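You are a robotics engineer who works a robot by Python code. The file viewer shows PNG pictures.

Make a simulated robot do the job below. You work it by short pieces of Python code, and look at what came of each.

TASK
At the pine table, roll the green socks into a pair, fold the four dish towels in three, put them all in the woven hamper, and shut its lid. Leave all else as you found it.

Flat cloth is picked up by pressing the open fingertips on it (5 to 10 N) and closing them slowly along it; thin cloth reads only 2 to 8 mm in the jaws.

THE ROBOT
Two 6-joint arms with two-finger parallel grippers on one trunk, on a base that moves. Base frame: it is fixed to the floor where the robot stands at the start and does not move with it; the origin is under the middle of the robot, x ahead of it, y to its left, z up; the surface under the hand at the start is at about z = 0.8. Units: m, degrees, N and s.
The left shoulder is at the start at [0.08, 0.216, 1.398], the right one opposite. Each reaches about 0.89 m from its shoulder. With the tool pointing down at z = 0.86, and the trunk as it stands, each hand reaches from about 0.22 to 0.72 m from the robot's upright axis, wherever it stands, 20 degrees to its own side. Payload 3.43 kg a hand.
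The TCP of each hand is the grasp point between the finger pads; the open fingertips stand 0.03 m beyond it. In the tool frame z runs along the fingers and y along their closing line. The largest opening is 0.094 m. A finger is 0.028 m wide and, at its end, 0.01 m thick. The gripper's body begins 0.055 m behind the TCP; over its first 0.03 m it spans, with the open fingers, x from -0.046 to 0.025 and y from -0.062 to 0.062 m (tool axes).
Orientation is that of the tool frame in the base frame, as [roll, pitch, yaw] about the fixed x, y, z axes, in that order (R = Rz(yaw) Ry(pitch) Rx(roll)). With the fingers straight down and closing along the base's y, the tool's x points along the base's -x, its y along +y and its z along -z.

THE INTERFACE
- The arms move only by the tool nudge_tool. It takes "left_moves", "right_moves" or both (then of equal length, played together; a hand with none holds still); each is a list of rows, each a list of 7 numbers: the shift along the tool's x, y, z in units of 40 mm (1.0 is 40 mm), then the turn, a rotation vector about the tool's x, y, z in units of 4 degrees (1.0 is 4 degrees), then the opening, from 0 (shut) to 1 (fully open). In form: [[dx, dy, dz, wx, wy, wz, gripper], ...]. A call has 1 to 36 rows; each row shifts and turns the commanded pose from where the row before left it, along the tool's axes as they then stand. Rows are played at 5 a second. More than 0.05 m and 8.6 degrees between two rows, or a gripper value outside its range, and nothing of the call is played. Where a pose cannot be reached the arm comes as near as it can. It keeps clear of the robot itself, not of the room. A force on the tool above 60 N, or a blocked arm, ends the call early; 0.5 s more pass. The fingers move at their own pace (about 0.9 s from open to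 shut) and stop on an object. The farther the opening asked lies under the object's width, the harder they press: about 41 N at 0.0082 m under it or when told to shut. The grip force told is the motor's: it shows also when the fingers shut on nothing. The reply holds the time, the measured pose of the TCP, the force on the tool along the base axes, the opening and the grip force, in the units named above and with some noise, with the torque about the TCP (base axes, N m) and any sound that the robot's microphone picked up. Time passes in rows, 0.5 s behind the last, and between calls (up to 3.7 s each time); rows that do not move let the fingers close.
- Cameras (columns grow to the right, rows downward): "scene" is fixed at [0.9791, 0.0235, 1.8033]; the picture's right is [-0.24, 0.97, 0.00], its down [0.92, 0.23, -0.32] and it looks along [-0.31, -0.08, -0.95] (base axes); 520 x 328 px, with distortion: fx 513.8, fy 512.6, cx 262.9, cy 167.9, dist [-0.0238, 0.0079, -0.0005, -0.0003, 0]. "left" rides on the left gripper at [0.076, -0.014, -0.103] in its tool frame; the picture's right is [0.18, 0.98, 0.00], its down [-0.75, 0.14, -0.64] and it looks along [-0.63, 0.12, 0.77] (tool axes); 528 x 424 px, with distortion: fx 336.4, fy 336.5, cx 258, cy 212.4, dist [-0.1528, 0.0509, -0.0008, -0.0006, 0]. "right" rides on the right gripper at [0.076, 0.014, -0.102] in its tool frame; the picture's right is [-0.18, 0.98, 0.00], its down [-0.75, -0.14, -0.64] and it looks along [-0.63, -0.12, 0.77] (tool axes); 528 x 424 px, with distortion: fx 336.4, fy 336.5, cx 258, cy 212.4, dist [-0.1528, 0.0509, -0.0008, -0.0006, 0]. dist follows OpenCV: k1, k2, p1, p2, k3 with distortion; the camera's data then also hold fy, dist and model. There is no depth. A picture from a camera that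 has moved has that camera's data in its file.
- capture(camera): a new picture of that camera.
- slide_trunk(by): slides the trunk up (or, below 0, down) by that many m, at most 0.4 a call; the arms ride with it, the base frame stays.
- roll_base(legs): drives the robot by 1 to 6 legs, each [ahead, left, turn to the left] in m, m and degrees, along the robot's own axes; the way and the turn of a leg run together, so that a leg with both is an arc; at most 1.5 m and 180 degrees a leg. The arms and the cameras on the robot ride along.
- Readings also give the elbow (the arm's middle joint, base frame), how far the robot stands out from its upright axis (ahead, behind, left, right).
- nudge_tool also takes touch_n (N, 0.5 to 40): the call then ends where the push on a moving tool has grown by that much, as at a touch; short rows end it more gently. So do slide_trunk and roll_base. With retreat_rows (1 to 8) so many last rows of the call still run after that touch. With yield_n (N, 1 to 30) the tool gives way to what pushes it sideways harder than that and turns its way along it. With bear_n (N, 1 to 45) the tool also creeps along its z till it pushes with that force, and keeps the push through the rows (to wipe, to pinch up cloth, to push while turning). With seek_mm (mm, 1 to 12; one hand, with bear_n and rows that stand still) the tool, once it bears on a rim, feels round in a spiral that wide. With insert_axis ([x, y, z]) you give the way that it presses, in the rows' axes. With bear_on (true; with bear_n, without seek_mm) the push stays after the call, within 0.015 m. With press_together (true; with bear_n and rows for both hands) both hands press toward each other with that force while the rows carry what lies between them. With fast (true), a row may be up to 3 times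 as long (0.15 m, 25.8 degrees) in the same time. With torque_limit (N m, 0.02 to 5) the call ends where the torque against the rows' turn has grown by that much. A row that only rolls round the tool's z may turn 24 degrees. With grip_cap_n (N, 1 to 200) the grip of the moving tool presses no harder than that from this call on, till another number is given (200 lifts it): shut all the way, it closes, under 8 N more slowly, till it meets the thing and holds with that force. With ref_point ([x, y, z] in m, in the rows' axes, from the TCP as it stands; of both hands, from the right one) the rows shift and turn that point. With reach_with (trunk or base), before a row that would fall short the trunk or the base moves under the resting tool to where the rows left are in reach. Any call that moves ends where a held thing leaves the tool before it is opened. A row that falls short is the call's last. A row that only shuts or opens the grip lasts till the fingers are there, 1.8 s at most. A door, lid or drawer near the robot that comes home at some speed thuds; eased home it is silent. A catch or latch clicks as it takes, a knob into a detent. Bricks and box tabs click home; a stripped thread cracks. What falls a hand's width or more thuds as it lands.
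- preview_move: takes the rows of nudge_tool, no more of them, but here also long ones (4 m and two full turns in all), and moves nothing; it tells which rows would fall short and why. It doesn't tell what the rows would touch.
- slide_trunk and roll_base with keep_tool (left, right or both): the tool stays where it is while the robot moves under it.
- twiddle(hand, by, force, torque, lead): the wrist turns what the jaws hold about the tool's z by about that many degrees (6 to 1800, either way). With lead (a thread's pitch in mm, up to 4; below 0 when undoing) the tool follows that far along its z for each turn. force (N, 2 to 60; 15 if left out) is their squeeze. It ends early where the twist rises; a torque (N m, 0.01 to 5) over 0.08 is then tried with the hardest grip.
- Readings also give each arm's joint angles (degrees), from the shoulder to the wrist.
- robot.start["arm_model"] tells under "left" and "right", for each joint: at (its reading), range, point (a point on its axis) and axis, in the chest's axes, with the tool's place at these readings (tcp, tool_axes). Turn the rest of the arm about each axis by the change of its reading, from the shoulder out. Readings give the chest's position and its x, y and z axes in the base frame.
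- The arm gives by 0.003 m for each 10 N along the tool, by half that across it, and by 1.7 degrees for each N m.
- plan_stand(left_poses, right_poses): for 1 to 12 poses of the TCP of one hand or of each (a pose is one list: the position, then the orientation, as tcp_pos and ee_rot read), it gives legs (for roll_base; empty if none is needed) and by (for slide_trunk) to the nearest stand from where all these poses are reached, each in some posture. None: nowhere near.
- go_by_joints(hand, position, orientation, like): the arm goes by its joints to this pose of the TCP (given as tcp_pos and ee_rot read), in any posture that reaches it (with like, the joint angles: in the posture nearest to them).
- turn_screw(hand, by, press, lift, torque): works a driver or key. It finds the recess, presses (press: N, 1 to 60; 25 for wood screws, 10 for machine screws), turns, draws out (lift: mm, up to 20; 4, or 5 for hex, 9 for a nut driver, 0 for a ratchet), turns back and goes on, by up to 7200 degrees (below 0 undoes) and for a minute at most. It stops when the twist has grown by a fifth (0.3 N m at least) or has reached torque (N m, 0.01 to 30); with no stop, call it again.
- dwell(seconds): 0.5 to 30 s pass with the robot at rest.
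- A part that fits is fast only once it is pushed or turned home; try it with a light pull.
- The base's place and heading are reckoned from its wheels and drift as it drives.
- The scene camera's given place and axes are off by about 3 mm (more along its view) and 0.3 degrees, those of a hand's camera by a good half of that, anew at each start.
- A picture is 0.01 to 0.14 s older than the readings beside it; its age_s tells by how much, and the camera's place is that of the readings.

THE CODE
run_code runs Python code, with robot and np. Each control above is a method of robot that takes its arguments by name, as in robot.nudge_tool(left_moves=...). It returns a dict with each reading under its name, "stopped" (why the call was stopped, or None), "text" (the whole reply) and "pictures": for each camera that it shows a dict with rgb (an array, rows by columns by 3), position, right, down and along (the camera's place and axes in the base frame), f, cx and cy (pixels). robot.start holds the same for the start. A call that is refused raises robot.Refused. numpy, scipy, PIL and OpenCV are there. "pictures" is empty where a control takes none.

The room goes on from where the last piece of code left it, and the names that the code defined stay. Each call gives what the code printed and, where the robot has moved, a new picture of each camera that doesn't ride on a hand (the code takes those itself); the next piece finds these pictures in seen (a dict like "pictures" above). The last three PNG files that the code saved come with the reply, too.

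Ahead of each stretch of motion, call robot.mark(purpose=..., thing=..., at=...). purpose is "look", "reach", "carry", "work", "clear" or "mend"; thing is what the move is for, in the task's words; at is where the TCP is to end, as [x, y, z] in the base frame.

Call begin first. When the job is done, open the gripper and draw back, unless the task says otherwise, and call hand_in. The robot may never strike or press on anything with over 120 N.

Request:
begin()

```text
The code runs in /workdir/runs/start0.
time_s: 0.0
left_tcp_pos: [0.5789, 0.269, 0.9813]
left_ee_rot: [180.0, 0.1, -180.0]
left_contact_force: [0.0, 0.0, 0.0]
left_wrist_torque: [0.0, 0.0, 0.0]
left_finger_gap: 0.094
left_finger_force: 0.0
left_joint angles: [6.1, 26.7, 0.0, 87.3, 0.0, -113.9, -6.1]
left_elbow: [0.275, 0.236, 1.091]
right_tcp_pos: [0.5484, -0.2204, 0.9118]
right_ee_rot: [-180.0, -0.1, 179.9]
right_contact_force: [0.0, 0.0, 0.0]
right_wrist_torque: [0.0, 0.0, 0.0]
right_finger_gap: 0.094
right_finger_force: 0.0
right_joint angles: [0.6, 18.9, 0.0, 86.7, 0.0, -105.6, -0.5]
right_elbow: [0.232, -0.217, 1.067]
trunk travel left (down, up): [-0.73, 0.11]
robot x, y, heading: [0.0012, -0.002, -0.2]
stands out: [0.62, 0.33, 0.33, 0.3]
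chest position: [0.0004, -0.0, 1.398]
chest axes: [[1.0, 0.0, -0.0003], [0.0, 1.0, 0.0], [0.0003, 0.0, 1.0]]
at 0 s; pictures: scene
```

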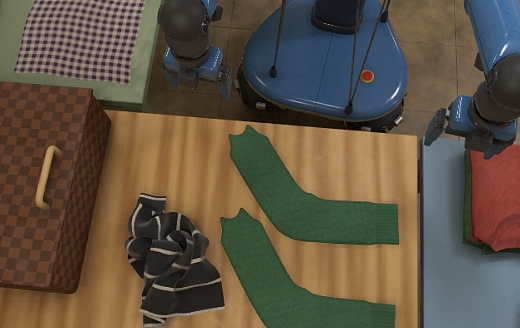

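```python
import numpy as np, cv2, json
from PIL import Image
print(robot.start.keys())
for k,v in robot.start.items():
    if k not in ('pictures','text'): print(k, v)
P={}
for c in ['scene','left','right']:
    r=robot.capture(camera=c)
    print(r.keys())
    p=r['pictures'][c]
    P[c]=p
    print({k:v for k,v in p.items() if k!='rgb'})
    im=Image.fromarray(p['rgb'])
    im=im.resize((im.width*2,im.height*2),Image.LANCZOS)
    im.save(f'{c}.png')
```

```text
dict_keys(['stopped', 'text', 'time_s', 'left_tcp_pos', 'left_ee_rot', 'left_contact_force', 'left_wrist_torque', 'left_finger_gap', 'left_finger_force', 'left_joint angles', 'left_elbow', 'right_tcp_pos', 'right_ee_rot', 'right_contact_force', 'right_wrist_torque', 'right_finger_gap', 'right_finger_force', 'right_joint angles', 'right_elbow', 'trunk travel left (down, up)', 'robot x, y, heading', 'stands out', 'chest position', 'chest axes', 'pictures', 'arm_model'])
stopped None
time_s 0.0
left_tcp_pos [0.5789, 0.269, 0.9813]
left_ee_rot [180.0, 0.1, -180.0]
left_contact_force [0.0, 0.0, 0.0]
left_wrist_torque [0.0, 0.0, 0.0]
left_finger_gap 0.094
left_finger_force 0.0
left_joint angles [6.1, 26.7, 0.0, 87.3, 0.0, -113.9, -6.1]
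left_elbow [0.275, 0.236, 1.091]
right_tcp_pos [0.5484, -0.2204, 0.9118]
right_ee_rot [-180.0, -0.1, 179.9]
right_contact_force [0.0, 0.0, 0.0]
right_wrist_torque [0.0, 0.0, 0.0]
right_finger_gap 0.094
right_finger_force 0.0
right_joint angles [0.6, 18.9, 0.0, 86.7, 0.0, -105.6, -0.5]
right_elbow [0.232, -0.217, 1.067]
trunk travel left (down, up) [-0.73, 0.11]
robot x, y, heading [0.0012, -0.002, -0.2]
stands out [0.62, 0.33, 0.33, 0.3]
chest position [0.0004, -0.0, 1.398]
chest axes [[1.0, 0.0, -0.0003], [0.0, 1.0, 0.0], [0.0003, 0.0, 1.0]]
arm_model {'left': {'at': [6.11, 26.72, 0.0, 87.29, 0.0, -113.91, -6.07], 'range': [[-107.0, 107.0], [-66.0, 124.0], [0.0, 0.0], [2.0, 147.0], [-164.0, 164.0], [-115.0, 115.0], [-172.0, 172.0]], 'point': [[0.0796, 0.2156, 0.1021], [0.0796, 0.2156, 0.0002], [0.1283, 0.2208, -0.0969], [0.2746, 0.2365, -0.3068], [0.3819, 0.248, -0.2992], [0.578, 0.269, -0.2113], [0.5781, 0.269, -0.2813]], 'axis': [[-0.0003, 0.0, 1.0], [0.1064, -0.9943, 0.0], [0.0, 0.0, 0.0], [0.1064, -0.9943, 0.0], [-0.9082, -0.0972, -0.4072], [0.1064, -0.9943, 0.0], [-0.0021, -0.0002, 1.0]], 'slides': [False, False, False, False, False, False, False], 'tcp': [0.5784, 0.269, -0.4163], 'tool_axes': [[-1.0, -0.0008, -0.0021], [-0.0008, 1.0, 0.0002], [0.0021, 0.0002, -1.0]]}, 'right': {'at': [0.58, 18.91, 0.0, 86.69, 0.0, -105.64, -0.52], 'range': [[-107.0, 107.0], [-66.0, 124.0], [0.0, 0.0], [2.0, 147.0], [-164.0, 164.0], [-115.0, 115.0], [-172.0, 172.0]], 'point': [[0.0796, -0.2156, 0.1021], [0.0796, -0.2156, 0.0002], [0.1149, -0.216, -0.1026], [0.2322, -0.2172, -0.3306], [0.34, -0.2183, -0.3389], [0.548, -0.2204, -0.2808], [0.5479, -0.2204, -0.3508]], 'axis': [[0.0003, 0.0, -1.0], [-0.0101, -0.9999, 0.0], [0.0, 0.0, 0.0], [-0.0101, -0.9999, 0.0], [0.963, -0.0097, 0.2692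], [-0.0101, -0.9999, 0.0], [-0.0004, 0.0, -1.0]], 'slides': [False, False, False, False, False, False, False], 'tcp': [0.5479, -0.2204, -0.4858], 'tool_axes': [[-1.0, 0.001, 0.0004], [0.001, 1.0, 0.0], [-0.0004, 0.0, -1.0]]}}
dict_keys(['stopped', 'text', 'taken', 'pictures'])
{'position': array([0.9791, 0.0235, 1.8033]), 'right': array([-0.2426,  0.9701,  0.    ]), 'down': array([ 0.9193,  0.2299, -0.3194]), 'along': array([-0.3098, -0.0775, -0.9476]), 'f': 513.8, 'cx': 262.9, 'cy': 167.9, 'fy': 512.6, 'dist': array([-0.0238,  0.0079, -0.0005, -0.0003,  0.    ]), 'model': 'radial', 'age_s': 0.062}
dict_keys(['stopped', 'text', 'taken', 'pictures'])
{'position': array([0.5025, 0.2549, 1.0841]), 'right': array([-1.857e-01,  9.826e-01, -3.000e-04]), 'down': array([0.7524, 0.1424, 0.6431]), 'along': array([ 0.632 ,  0.1192, -0.7658]), 'f': 336.4, 'cx': 258.0, 'cy': 212.4, 'fy': 336.5, 'dist': array([-0.1528,  0.0509, -0.0008, -0.0006,  0.    ]), 'model': 'radial', 'age_s': 0.019}
dict_keys(['stopped', 'text', 'taken', 'pictures'])
{'position': array([ 0.4723, -0.206 ,  1.0141]), 'right': array([ 1.840e-01,  9.829e-01, -3.000e-04]), 'down': array([ 0.7545, -0.141 ,  0.641 ]), 'along': array([ 0.6301, -0.1183, -0.7675]), 'f': 336.4, 'cx': 258.0, 'cy': 212.4, 'fy': 336.5, 'dist': array([-0.1528,  0.0509, -0.0008, -0.0006,  0.    ]), 'model': 'radial', 'age_s': 0.021}
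at 0 s; pictures: scene.png, left.png, right.png
```

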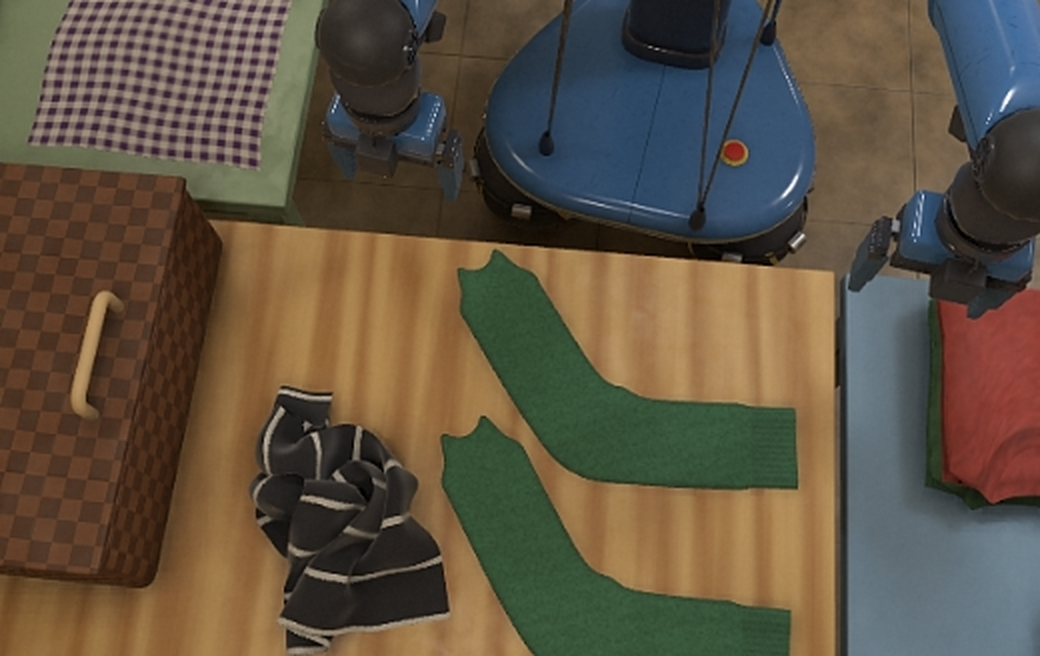

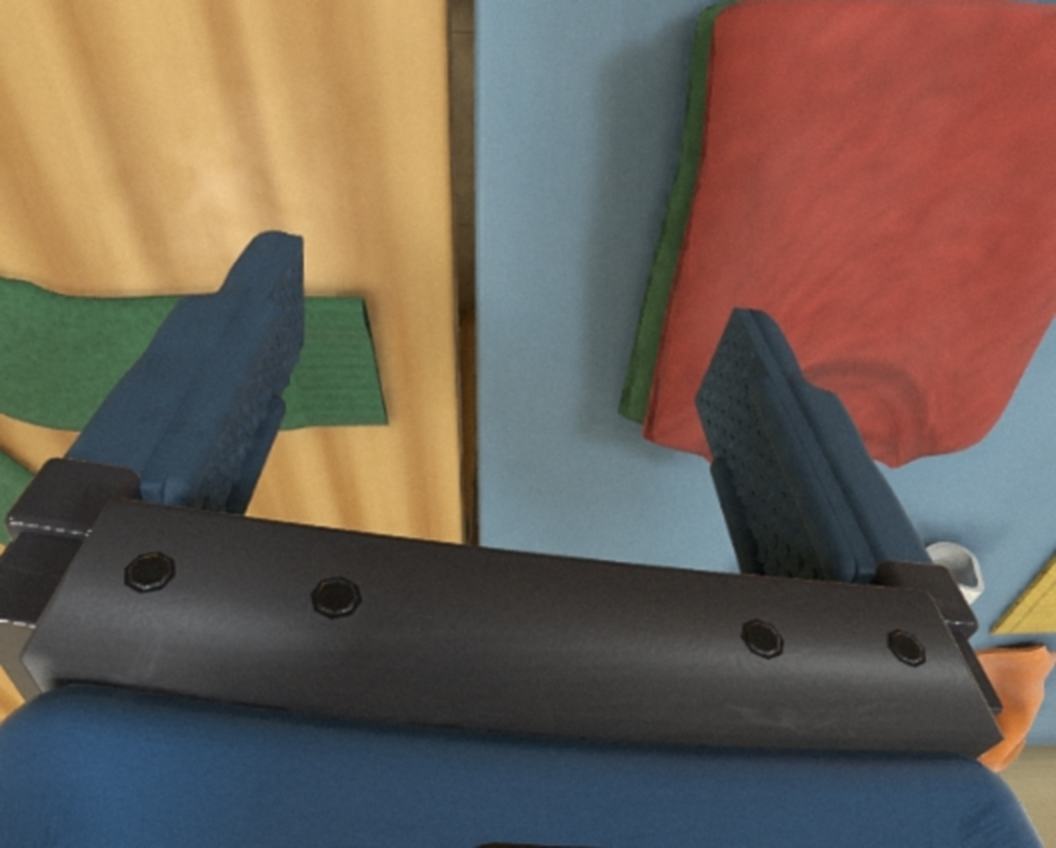

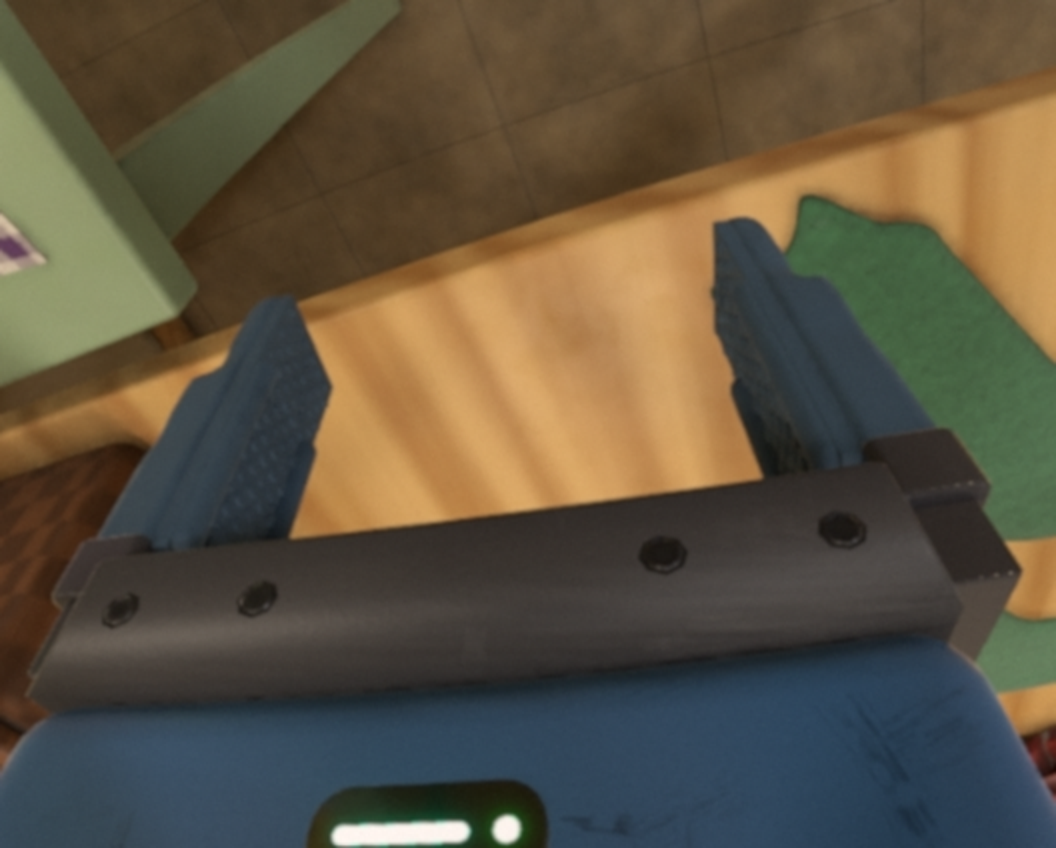

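```python
from scipy.spatial.transform import Rotation as Rot
np.set_printoptions(precision=4,suppress=True,linewidth=150)
def Kof(p): return np.array([[p['f'],0,p['cx']],[0,p.get('fy',p['f']),p['cy']],[0,0,1.]])
def Rof(p):
    M=np.array([p['right'],p['down'],p['along']],float)
    u,s,vt=np.linalg.svd(M); return u@vt
def rays(p,uv):
    uv=np.array(uv,float).reshape(-1,1,2)
    n=cv2.undistortPointsIter(uv,Kof(p),np.array(p['dist'],float),None,None,(cv2.TERM_CRITERIA_COUNT|cv2.TERM_CRITERIA_EPS,50,1e-9)).reshape(-1,2)
    d=np.c_[n,np.ones(len(n))]@Rof(p)
    return d/np.linalg.norm(d,axis=1,keepdims=True)
def bp(p,uv,z):
    d=rays(p,uv); o=np.array(p['position'],float)
    t=(z-o[2])/d[:,2]
    return o+d*t[:,None]
def proj(p,X):
    X=np.array(X,float).reshape(-1,3)
    c=(X-np.array(p['position']))@Rof(p).T
    x=c[:,0]/c[:,2]; y=c[:,1]/c[:,2]
    k1,k2,p1,p2,k3=p['dist']; r2=x*x+y*y
    f=1+k1*r2+k2*r2*r2+k3*r2**3
    xd=x*f+2*p1*x*y+p2*(r2+2*x*x); yd=y*f+p1*(r2+2*y*y)+2*p2*x*y
    uv=np.c_[p['f']*xd+p['cx'],p.get('fy',p['f'])*yd+p['cy']]
    uv[(c[:,2]<=0.01)|(r2>2.5)]=-1e4
    return uv
def tri(obs):
    A=np.zeros((3,3)); b=np.zeros(3); L=[]
    for p,uv in obs:
        d=rays(p,[uv])[0]; o=np.array(p['position']); M=np.eye(3)-np.outer(d,d); A+=M; b+=M@o; L.append((M,o))
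    X=np.linalg.solve(A,b)
    return X,[float(np.linalg.norm(M@(X-o))) for M,o in L]
def save(p,name,s=2):
    im=Image.fromarray(p['rgb']); im=im.resize((int(im.width*s),int(im.height*s)),Image.LANCZOS); im.save(name)
def ortho(p,z,x0,x1,y0,y1,res=0.001,grid=0.05,name=None):
    # picture: right=+y, down=+x
    xs=np.arange(x0,x1,res); ys=np.arange(y0,y1,res)
    X,Y=np.meshgrid(xs,ys,indexing='ij')
    uv=proj(p,np.c_[X.ravel(),Y.ravel(),np.full(X.size,z)]).astype(np.float32)
    im=cv2.remap(p['rgb'],uv[:,0].reshape(X.shape),uv[:,1].reshape(X.shape),cv2.INTER_CUBIC)
    raw=im.copy()
    if grid:
        ov=im.copy()
        for x in np.arange(np.ceil(x0/grid)*grid,x1,grid):
            i=int(round((x-x0)/res)); cv2.line(ov,(0,i),(im.shape[1],i),(255,255,255),1)
        for y in np.arange(np.ceil(y0/grid)*grid,y1,grid):
            j=int(round((y-y0)/res)); cv2.line(ov,(j,0),(j,im.shape[0]),(255,255,255),1)
        im=cv2.addWeighted(ov,0.3,im,0.7,0)
        for x in np.arange(np.ceil(x0/grid)*grid,x1,grid):
            i=int(round((x-x0)/res)); cv2.putText(im,f'{x:.2f}',(2,i-2),cv2.FONT_HERSHEY_SIMPLEX,0.38,(0,255,255),1,cv2.LINE_AA)
        for y in np.arange(np.ceil(y0/grid)*grid,y1,grid):
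            j=int(round((y-y0)/res)); cv2.putText(im,f'{y:.2f}',(j+1,11),cv2.FONT_HERSHEY_SIMPLEX,0.38,(0,255,255),1,cv2.LINE_AA)
    if name: Image.fromarray(im).save(name)
    return raw
def cap(c):
    return robot.capture(camera=c)['pictures'][c]
P0=P
ortho(P['scene'],0.8,0.2,1.1,-0.7,0.6,name='o.png')
S=P['scene']
# sock cuff corners: scene vs left camera
print(tri([(S,(795/2,408/2)),(P['left'],(364/2,298/2))]))
print(tri([(S,(797/2,488/2)),(P['left'],(387/2,423/2))]))
print(tri([(S,(459/2,268/2)),(P['right'],(806/2,196/2))]))
print(tri([(S,(258/2,167/2)),(P['right'],(46/2,262/2))]))
```

```text
(array([0.664 , 0.2175, 0.8158]), [0.0029549108500736155, 0.0029549108500736654])
(array([0.7416, 0.233 , 0.8101]), [0.0035272991795631363, 0.00352729917956321])
(array([ 0.5813, -0.1343,  0.7882]), [0.015687900266054332, 0.01568790026605446])
(array([ 0.5368, -0.3862,  0.8093]), [0.00023472887802101271, 0.00023472887802092975])
at 0 s; pictures: o.png
```

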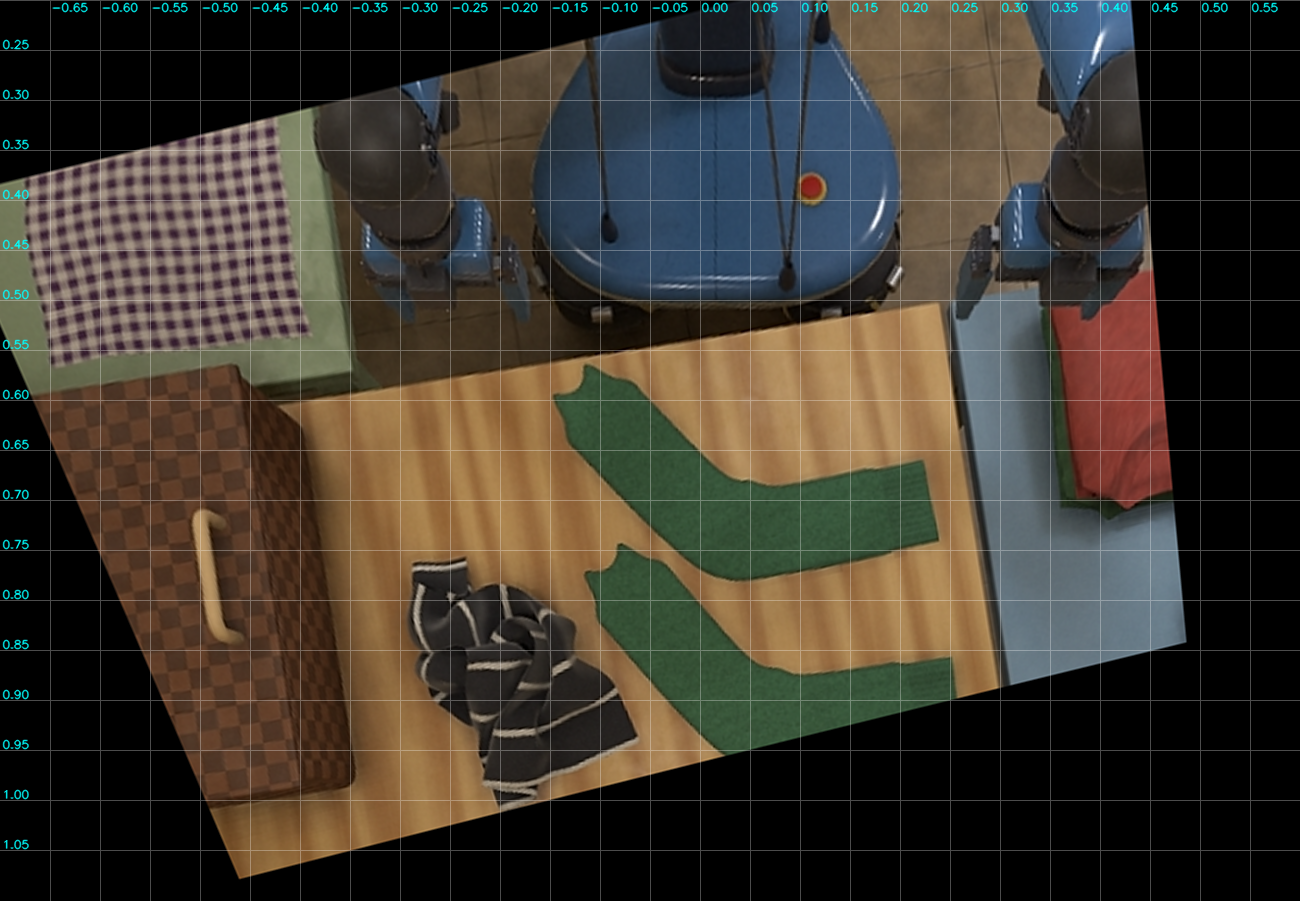

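```python
from scipy.optimize import least_squares
from scipy.spatial.transform import Slerp
AM=robot.start['arm_model']
def fk_chest(h,q,full=False):
    m=AM[h]; R=np.eye(3); t=np.zeros(3); pts=[]
    for i in range(7):
        a=np.array(m['axis'][i]); p=np.array(m['point'][i])
        pts.append(R@p+t)
        if np.linalg.norm(a)<0.5: continue
        Ri=Rot.from_rotvec(a/np.linalg.norm(a)*np.radians(q[i]-m['at'][i])).as_matrix()
        t=t+R@(p-Ri@p); R=R@Ri
    T=np.array(m['tool_axes']).T
    if full: return R@np.array(m['tcp'])+t,R@T,np.array(pts)
    return R@np.array(m['tcp'])+t,R@T
ST={'r':robot.start}
def upd(r): ST['r']={**ST['r'],**r}; return r
def chest():
    r=ST['r']; return np.array(r['chest position']),np.array(r['chest axes']).T
def Rz(a): return Rot.from_euler('z',a,degrees=True).as_matrix()
def Ry(a): return Rot.from_euler('y',a,degrees=True).as_matrix()
def Rx(a): return Rot.from_euler('x',a,degrees=True).as_matrix()
DOWN=np.diag([-1.,1,-1])
def ori(yaw=0,tilt=0,roll=0):
    # fingers down, leaned by tilt so that they point toward heading yaw; closing line across that heading
    return Rz(yaw)@Ry(-tilt)@Rx(roll)@DOWN
IDX=[0,1,3,4,5,6]
def ik(h,p,R,q0=None,ch=None):
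    c,C=ch if ch is not None else chest()
    pc=C.T@(np.array(p)-c); Rc=C.T@R
    if q0 is None: q0=ST['r'][h+'_joint angles']
    rg=np.array(AM[h]['range'])[IDX]
    def f(x):
        q=np.zeros(7); q[IDX]=x
        pp,RR=fk_chest(h,q)
        return np.r_[pp-pc,0.2*Rot.from_matrix(RR@Rc.T).as_rotvec()]
    x0=np.clip(np.array(q0,float)[IDX],rg[:,0]+.01,rg[:,1]-.01)
    s=least_squares(f,x0,bounds=(rg[:,0],rg[:,1]),x_scale=50,max_nfev=60)
    q=np.zeros(7); q[IDX]=s.x
    return q,np.linalg.norm(s.fun)
def pose(h):
    r=ST['r']; return np.array(r[h+'_tcp_pos']),Rot.from_euler('xyz',r[h+'_ee_rot'],degrees=True).as_matrix()
def eul(R): return Rot.from_matrix(R).as_euler('xyz',degrees=True).tolist()
for h in ['left','right']:
    print(h,ik(h,*pose(h)))
for p,R in [((0.55,0.22,1.30),ori(20,30)),((0.5,0.22,1.35),ori(20,35)),((0.55,0.22,1.25),ori(20,25))]:
    print(ik('left',p,R))
for p,R in [((0.55,-0.25,1.30),ori(-10,30)),((0.5,-0.25,1.35),ori(-10,35)),((0.55,-0.25,1.25),ori(-10,25))]:
    print(ik('right',p,R))
print(np.array(AM['left']['point']))
```

```text
left (array([   6.1118,   26.7462,    0.    ,   87.2044,    0.0121, -113.855 ,   -6.1127]), np.float64(3.849203766955218e-13))
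right (array([   0.5795,   18.9783,    0.    ,   86.5458,   -0.0005, -105.624 ,   -0.4769]), np.float64(3.425014274288838e-11))
(array([  -7.6702,   31.6854,    0.    ,  131.255 ,  -22.4263, -115.    ,    8.9413]), np.float64(0.07867608802173641))
(array([ -14.1189,   31.3023,    0.    ,  141.9166,  -36.2563, -115.    ,    1.6545]), np.float64(0.09711022212220177))
(array([  -5.4785,   27.1735,    0.    ,  129.2715,  -16.5009, -115.    ,   12.2991]), np.float64(0.07278362495555253))
(array([   1.5576,   31.0367,    0.    ,  132.8161,   -7.0146, -115.    ,    2.5889]), np.float64(0.0781260465366823))
(array([  -0.3261,   29.0891,    0.    ,  145.1367,  -11.6917, -115.    ,   -0.0306]), np.float64(0.09988443692910792))
(array([   2.3181,   26.9094,    0.    ,  130.2075,   -5.0449, -115.    ,    3.6534]), np.float64(0.07111741990182557))
[[ 0.0796  0.2156  0.1021]
 [ 0.0796  0.2156  0.0002]
 [ 0.1283  0.2208 -0.0969]
 [ 0.2746  0.2365 -0.3068]
 [ 0.3819  0.248  -0.2992]
 [ 0.578   0.269  -0.2113]
 [ 0.5781  0.269  -0.2813]]
at 0 s; pictures: none, as the robot has not moved
```

```python
GR={'left':1.0,'right':1.0}
CMD={}
def brief(r):
    print('t',r.get('time_s'),'stopped:',r.get('stopped'))
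    for h in ['left','right']:
        print(' ',h,r[h+'_tcp_pos'],r[h+'_ee_rot'],'F',r[h+'_contact_force'],'gap',r[h+'_finger_gap'],'gf',r[h+'_finger_force'],'q',r[h+'_joint angles'])
    print('  base',r['robot x, y, heading'],'chest',r['chest position'])
    known=('time_s','left_','right_','trunk travel','robot x','stands out','chest ')
    ex=[l for l in r['text'].split('\n') if l.strip() and not l.startswith(known)]
    if ex: print('  |',' | '.join(ex))
def to_rows(p,R,seq):
    rows=[]
    for (p2,R2,g) in seq:
        d=R.T@(np.array(p2)-p)/0.04
        w=np.degrees(Rot.from_matrix(R.T@R2).as_rotvec())/4
        rows.append([*map(float,d),*map(float,w),float(np.clip(g,0,1))]); p=np.array(p2,float); R=R2
    return rows
def dense(start,wps,v,w,rnd):
    # polyline -> dense samples with rounded corners; cost in rows
    pts=[start]+list(wps); Ps=[];Qs=[];Gs=[]
    for a,b in zip(pts[:-1],pts[1:]):
        ang=np.degrees(Rot.from_matrix(a[1].T@b[1]).magnitude())
        c=max(np.linalg.norm(np.array(b[0])-a[0])/v,ang/w,abs(a[2]-b[2])*2.0,0.02)
        n=max(1,int(round(c*20))); s=np.arange(n)/n
        Ps+=list(np.array(a[0])+s[:,None]*(np.array(b[0])-a[0])); Gs+=list(a[2]+s*(b[2]-a[2]))
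        Qs+=list(Slerp([0,1],Rot.from_matrix([a[1],b[1]]))(s).as_quat())
    Ps.append(np.array(pts[-1][0],float)); Qs.append(Rot.from_matrix(pts[-1][1]).as_quat()); Gs.append(pts[-1][2])
    Qs=np.array(Qs)
    for i in range(1,len(Qs)):
        if Qs[i]@Qs[i-1]<0: Qs[i]*=-1
    A=np.c_[np.array(Ps),Qs,Gs]
    k=max(1,int(rnd*20))
    A=np.r_[np.repeat(A[:1],k,0),A,np.repeat(A[-1:],k,0)]
    ker=np.ones(k+1)/(k+1)
    return np.array([np.convolve(A[:,j],ker,'valid') for j in range(8)]).T
def sample(A,n):
    t=np.arange(1,n+1)/n*(len(A)-1); B=np.array([np.interp(t,np.arange(len(A)),A[:,j]) for j in range(8)]).T
    return [(b[:3],Rot.from_quat(b[3:7]).as_matrix(),b[7]) for b in B]
def cur(h,cmd=False):
    if cmd and h in CMD: return (*CMD[h],GR[h])
    return (*pose(h),GR[h])
def plan(left=None,right=None,v=0.042,w=7.5,rnd=2.0,cmd=False):
    D={h:dense(cur(h,cmd),wp,v,w,rnd) for h,wp in (('left',left),('right',right)) if wp}
    n=max(int(np.ceil((len(A)-1)/20)) for A in D.values())
    return {h:sample(A,n) for h,A in D.items()}
def check(seqs,ch=None,q0=None,verbose=True):
    out={}
    for h,seq in seqs.items():
        q=ST['r'][h+'_joint angles'] if q0 is None else q0[h]; worst=0;Q=[];E=[]
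        for p,R,g in seq:
            q,e=ik(h,p,R,q,ch); Q.append(q);E.append(e)
        Q=np.array(Q); out[h]=(Q,np.array(E))
        if verbose: print(h,len(seq),'rows; worst err %.4f at %d'%(max(E),int(np.argmax(E))),'qmin',Q.min(0).round(),'qmax',Q.max(0).round(),'end',Q[-1].round())
    return out
def play(seqs,cmd=False,quiet=False,**kw):
    rows={h:to_rows(*cur(h,cmd)[:2],s) for h,s in seqs.items()}
    n=len(next(iter(rows.values()))); k=int(np.ceil(n/36)); m=int(np.ceil(n/k))
    for i in range(0,n,m):
        r=upd(robot.nudge_tool(**{h+'_moves':rw[i:i+m] for h,rw in rows.items()},**kw))
        for h,s in seqs.items():
            e=s[min(i+m,n)-1]; GR[h]=float(e[2]); CMD[h]=(np.array(e[0],float),e[1])
        if r['stopped']:
            for h in seqs: CMD.pop(h,None)
            break
    if not quiet or r['stopped']: brief(r)
    return r
def preview(seqs,cmd=False):
    rows={h:to_rows(*cur(h,cmd)[:2],s) for h,s in seqs.items()}
    r=robot.preview_move(**{h+'_moves':rw[:36] for h,rw in rows.items()}); print(r['text'])
def W(p,R,g): return (np.array(p,float),R,g)
for p,R in [((0.72,0.30,1.20),ori(10,15)),((0.74,0.32,1.25),ori(10,18)),((0.70,0.35,1.2),ori(15,15))]:
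    print(ik('left',p,R))
for p,R in [((0.72,-0.3,1.20),ori(-8,15)),((0.74,-0.3,1.25),ori(-8,18))]:
    print(ik('right',p,R))
```

```text
(array([   7.289 ,   56.269 ,    0.    ,   72.5617,   -0.767 , -113.8486,    2.3032]), np.float64(1.394039187376508e-14))
(array([   8.8822,   62.9688,    0.    ,   67.6212,   -0.3744, -112.5965,    0.9139]), np.float64(2.7216516355893094e-11))
(array([  11.9756,   54.4885,    0.    ,   76.0553,   -0.8752, -115.    ,    2.5385]), np.float64(0.0034075768519233373))
(array([   7.4637,   56.2561,    0.    ,   72.5946,   -0.1517, -113.8512,    0.4594]), np.float64(6.469140190936663e-11))
(array([   7.2073,   62.5168,    0.    ,   68.6571,   -0.2665, -113.1752,    0.6517]), np.float64(5.089848511216577e-09))
at 0 s; pictures: none, as the robot has not moved
```

```python
s=plan(left=[W((0.73,0.32,1.22),ori(10,18),1)],right=[W((0.73,-0.26,1.22),ori(0,18),1)])
check(s)
robot.mark(purpose='look',thing='the dish towels and the hamper',at=[0.73,-0.26,1.22])
r=play(s)
L1=cap('left');R1=cap('right'); save(L1,'l.png'); save(R1,'r.png')
```

```text
left 11 rows; worst err 0.0048 at 4 qmin [   6.   27.    0.   72.   -0. -115.   -6.] qmax [   9.   58.    0.   87.    0. -112.    1.] end [   9.   58.    0.   72.   -0. -112.    1.]
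right 11 rows; worst err 0.0005 at 6 qmin [   1.   20.    0.   74.    0. -115.   -4.] qmax [   4.   57.    0.   89.    1. -106.   -1.] end [   4.   57.    0.   74.    1. -113.   -4.]
t 1.3 stopped: None
  left [0.6176, 0.2815, 1.038] [179.8, 4.7, -177.7] F [1.2, -1.8, -0.2] gap 0.094 gf 0.3 q [7.1, 33.5, 0.0, 86.5, 0.2, -115.3, -4.7]
  right [0.6087, -0.2336, 1.014] [-179.9, 5.7, 179.9] F [-0.4, 0.5, -0.7] gap 0.094 gf 0.1 q [2.0, 29.5, 0.0, 88.7, 0.1, -112.5, -1.9]
  base [0.0012, -0.002, -0.2] chest [0.0006, -0.0, 1.398]
  | left hand out of reach, approached as far as the arm can: row 4 (row 4: joint 5 at its end (1 is at the shoulder); short by 0.023 m and 1.0 degrees) | left joints allow a turn about the tool's z of: [160.0, -170.0] | right joints allow a turn about the tool's z of: [170.0, -170.0]
at 1 s; pictures: scene, l.png, r.png
```

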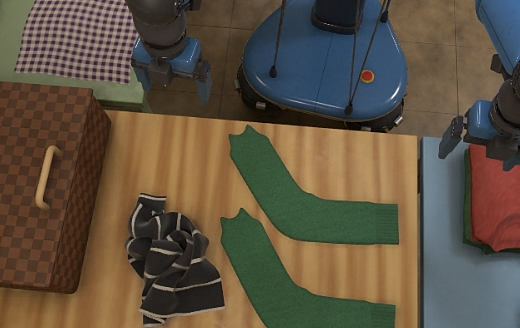

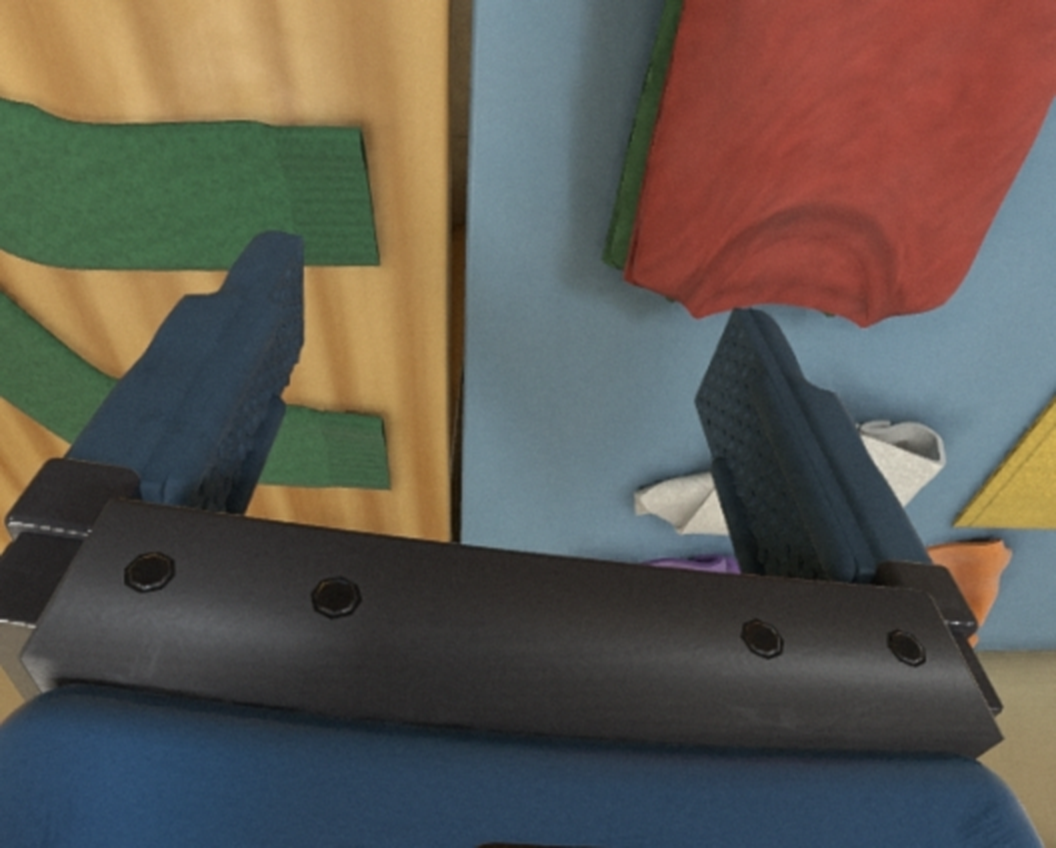

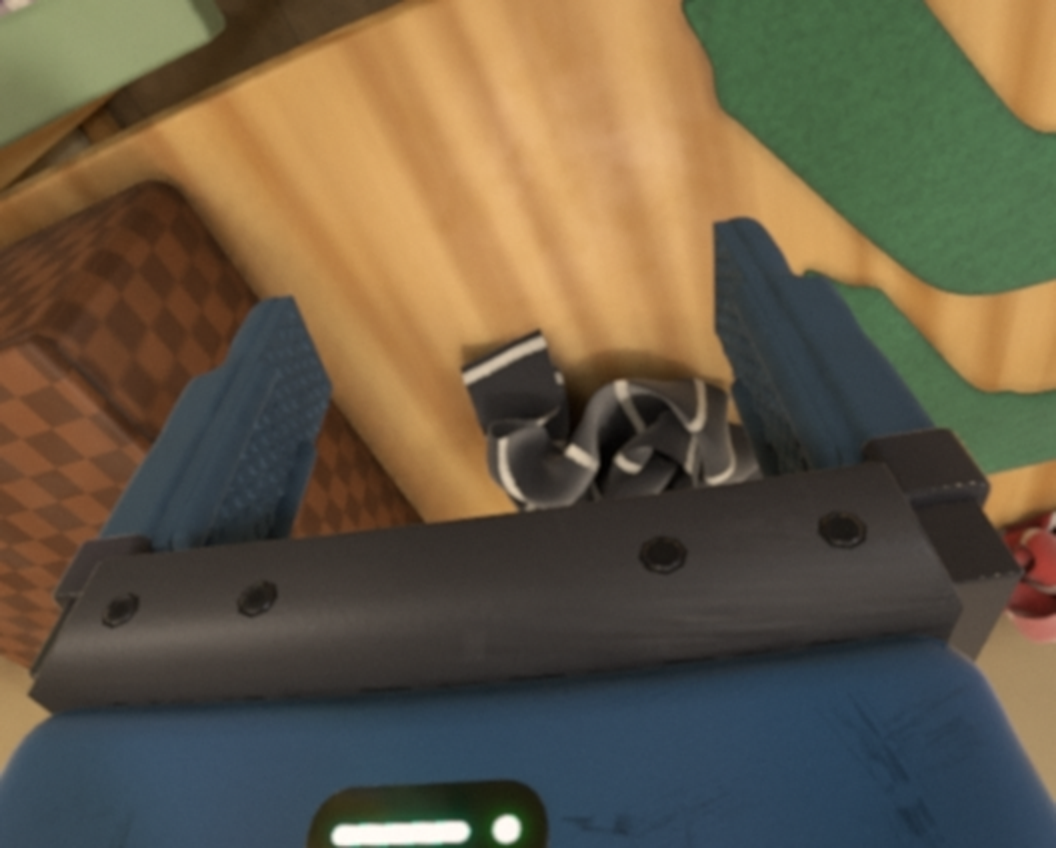

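```python
CMD.clear()
def margins(h,Q):
    rg=np.array(AM[h]['range'])[IDX]; q=Q[:,IDX]
    return np.minimum(q-rg[:,0],rg[:,1]-q).min(1)
def play(seqs,cmd=False,quiet=False,force=False,**kw):
    ck=check(seqs,verbose=False)
    for h,(Q,E) in ck.items():
        if E.max()>0.0008 and not force:
            check(seqs); raise RuntimeError('unreachable '+h)
    rows={h:to_rows(*cur(h,cmd)[:2],s) for h,s in seqs.items()}
    n=len(next(iter(rows.values()))); k=int(np.ceil(n/36)); m=int(np.ceil(n/k))
    for i in range(0,n,m):
        r=upd(robot.nudge_tool(**{h+'_moves':rw[i:i+m] for h,rw in rows.items()},**kw))
        for h,s in seqs.items():
            e=s[min(i+m,n)-1]; GR[h]=float(e[2]); CMD[h]=(np.array(e[0],float),e[1])
        r['short']='out of reach' in r['text']
        if r['stopped'] or r['short']:
            for h in seqs: CMD.pop(h,None)
            break
    if not quiet or r['stopped'] or r['short']: brief(r)
    if r['short']: raise RuntimeError('fell short')
    return r
s=plan(left=[W((0.66,0.29,1.08),ori(5,12),1),W((0.73,0.30,1.23),ori(8,20),1)],right=[W((0.66,-0.24,1.07),ori(0,11),1),W((0.73,-0.24,1.23),ori(2,20),1)])
check(s)
r=play(s)
L2=cap('left');R2=cap('right'); save(L2,'l.png'); save(R2,'r.png')
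```

```text
left 8 rows; worst err 0.0000 at 1 qmin [   7.   34.    0.   75.   -0. -115.   -4.] qmax [   7.   58.    0.   86.    0. -112.    1.] end [   7.   58.    0.   75.   -0. -112.    1.]
right 8 rows; worst err 0.0000 at 1 qmin [   2.   31.    0.   76.    0. -114.   -4.] qmax [   3.   57.    0.   88.    2. -112.   -2.] end [   3.   57.    0.   76.    2. -113.   -4.]
t 3.4 stopped: None
  left [0.7299, 0.2999, 1.2305] [179.6, 20.2, -171.8] F [0.3, -0.8, -0.7] gap 0.094 gf 0.0 q [7.2, 57.6, 0.0, 75.1, -0.8, -112.5, 0.7]
  right [0.7295, -0.2401, 1.2305] [179.8, 20.0, -178.0] F [-0.5, -0.3, -1.2] gap 0.094 gf 0.1 q [2.7, 57.0, 0.0, 76.6, 2.0, -113.6, -3.6]
  base [0.0012, -0.002, -0.2] chest [0.0004, -0.0001, 1.398]
  | left joints allow a turn about the tool's z of: [170.0, -170.0] | right joints allow a turn about the tool's z of: [170.0, -160.0]
at 3 s; pictures: scene, l.png, r.png
```

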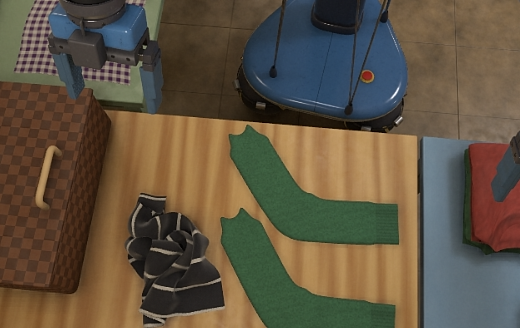

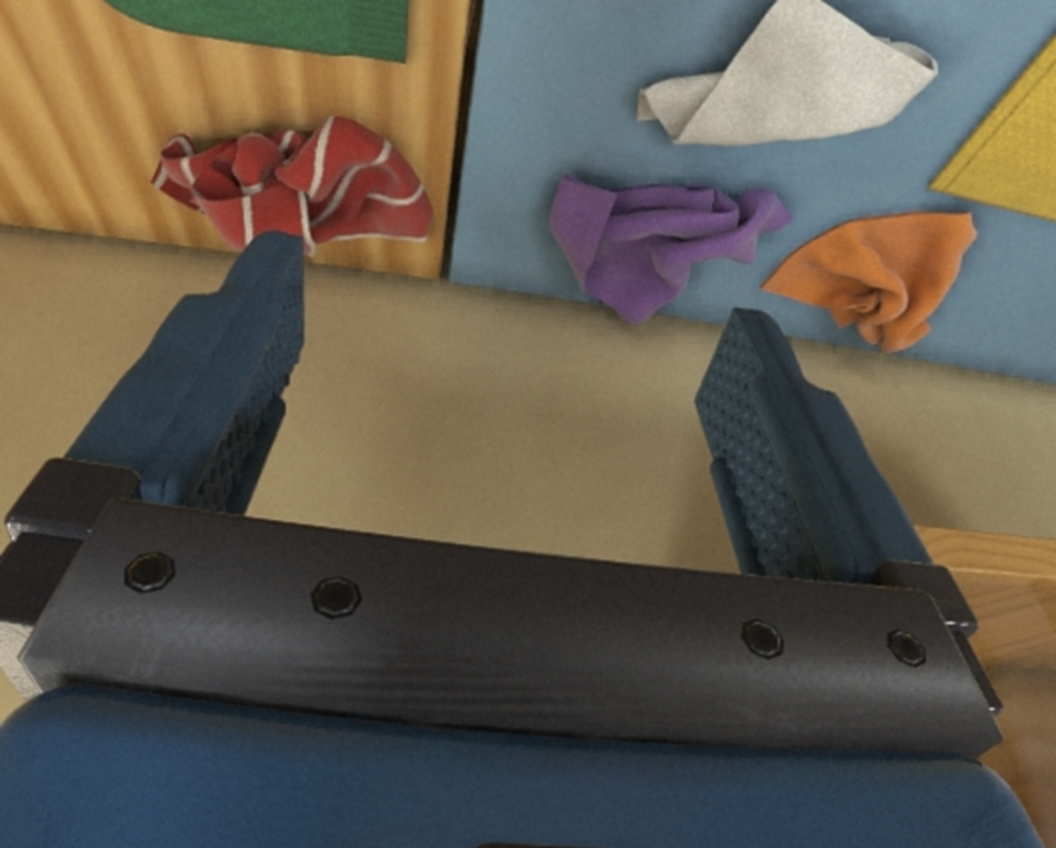

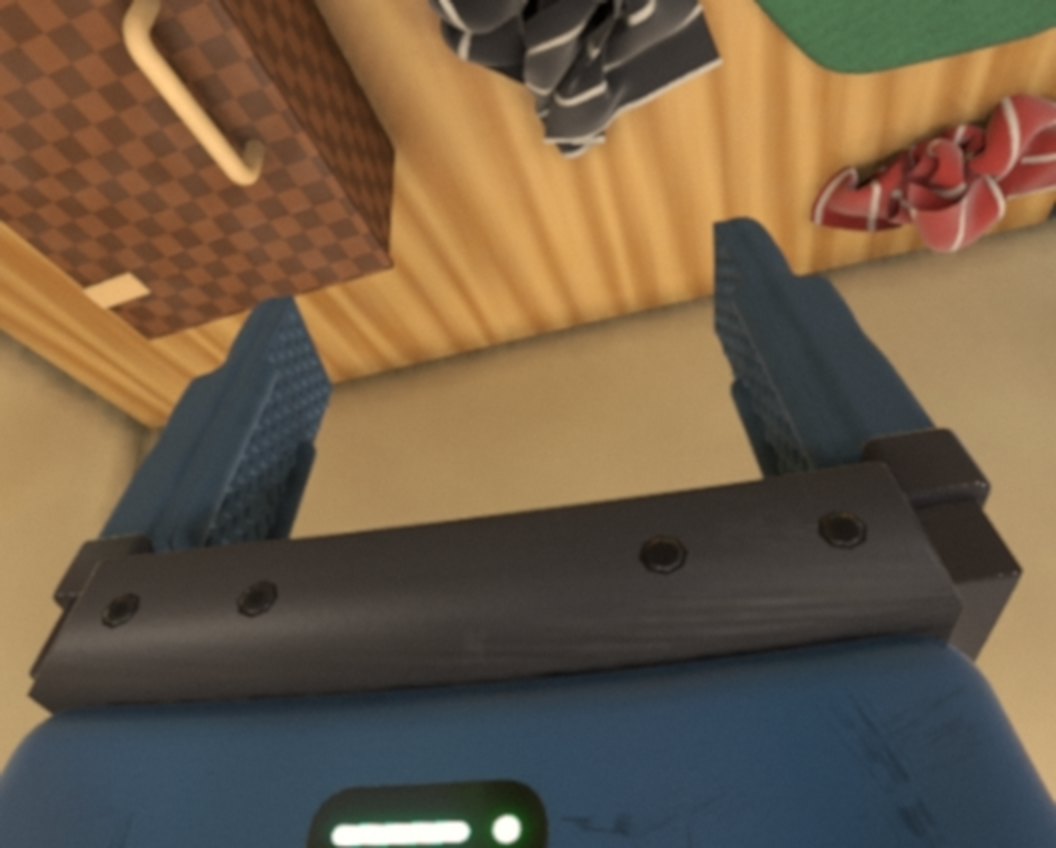

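```python
S2=seen['scene']
a=ortho(R2,0.805,0.4,1.5,-1.1,0.4,res=0.00125,grid=0.1,name='o1.png')
b=ortho(L2,0.805,0.4,1.5,-0.3,1.2,res=0.00125,grid=0.1,name='o2.png')
print('far right corner',bp(R2,[(150/2,428/2),(0,331/2),(331/2,385/2),(716/2,297/2)],0.805))
print('L',bp(L2,[(0,224/2),(440/2,278/2),(450/2,280/2),(1055/2,383/2)],0.805))
print('handle ends',tri([(S2,(53,149)),(R2,(143/2,5/2))]),tri([(S2,(41,204)),(R2,(243/2,176/2))]))
print('lid corner far',tri([(S2,(52,289)),(R2,(391/2,267/2))]))
print('lid corner near',tri([(S2,(92,89)),(R1,(30/2,335/2))]))
print('sock',tri([(S2,(395,305)),(L1,(383/2,416/2))]),tri([(L2,(406/2,62/2)),(L1,(389/2,488/2))]),tri([(S2,(397.5,204)),(L1,(361/2,128/2))]))
```

```text
far right corner [[ 1.3448 -0.8263  0.805 ]
 [ 1.1037 -0.8699  0.805 ]
 [ 1.3052 -0.5337  0.805 ]
 [ 1.2351 -0.0481  0.805 ]]
L [[ 1.263  -0.1477  0.805 ]
 [ 1.1792  0.3366  0.805 ]
 [ 1.1783  0.3476  0.805 ]
 [ 1.0491  1.1344  0.805 ]]
handle ends (array([ 0.7571, -0.4153,  0.9523]), [0.0009108268811671868, 0.0009108268811670721]) (array([ 0.8579, -0.3999,  0.9645]), [0.006105508458542506, 0.00610550845854258])
lid corner far (array([ 0.987 , -0.3458,  0.9298]), [0.007636096521419384, 0.007636096521419282])
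lid corner near (array([ 0.6202, -0.3993,  0.9362]), [0.0015776702106899997, 0.0015776702106899178])
sock (array([0.8579, 0.2455, 0.8121]), [0.002999569909046162, 0.002999569909046221]) (array([0.9439, 0.2532, 0.8015]), [9.417324093748883e-05, 9.417324093747728e-05]) (array([0.6645, 0.2172, 0.8184]), [0.0029543849856058066, 0.0029543849856058174])
at 3 s; pictures: o1.png, o2.png
```

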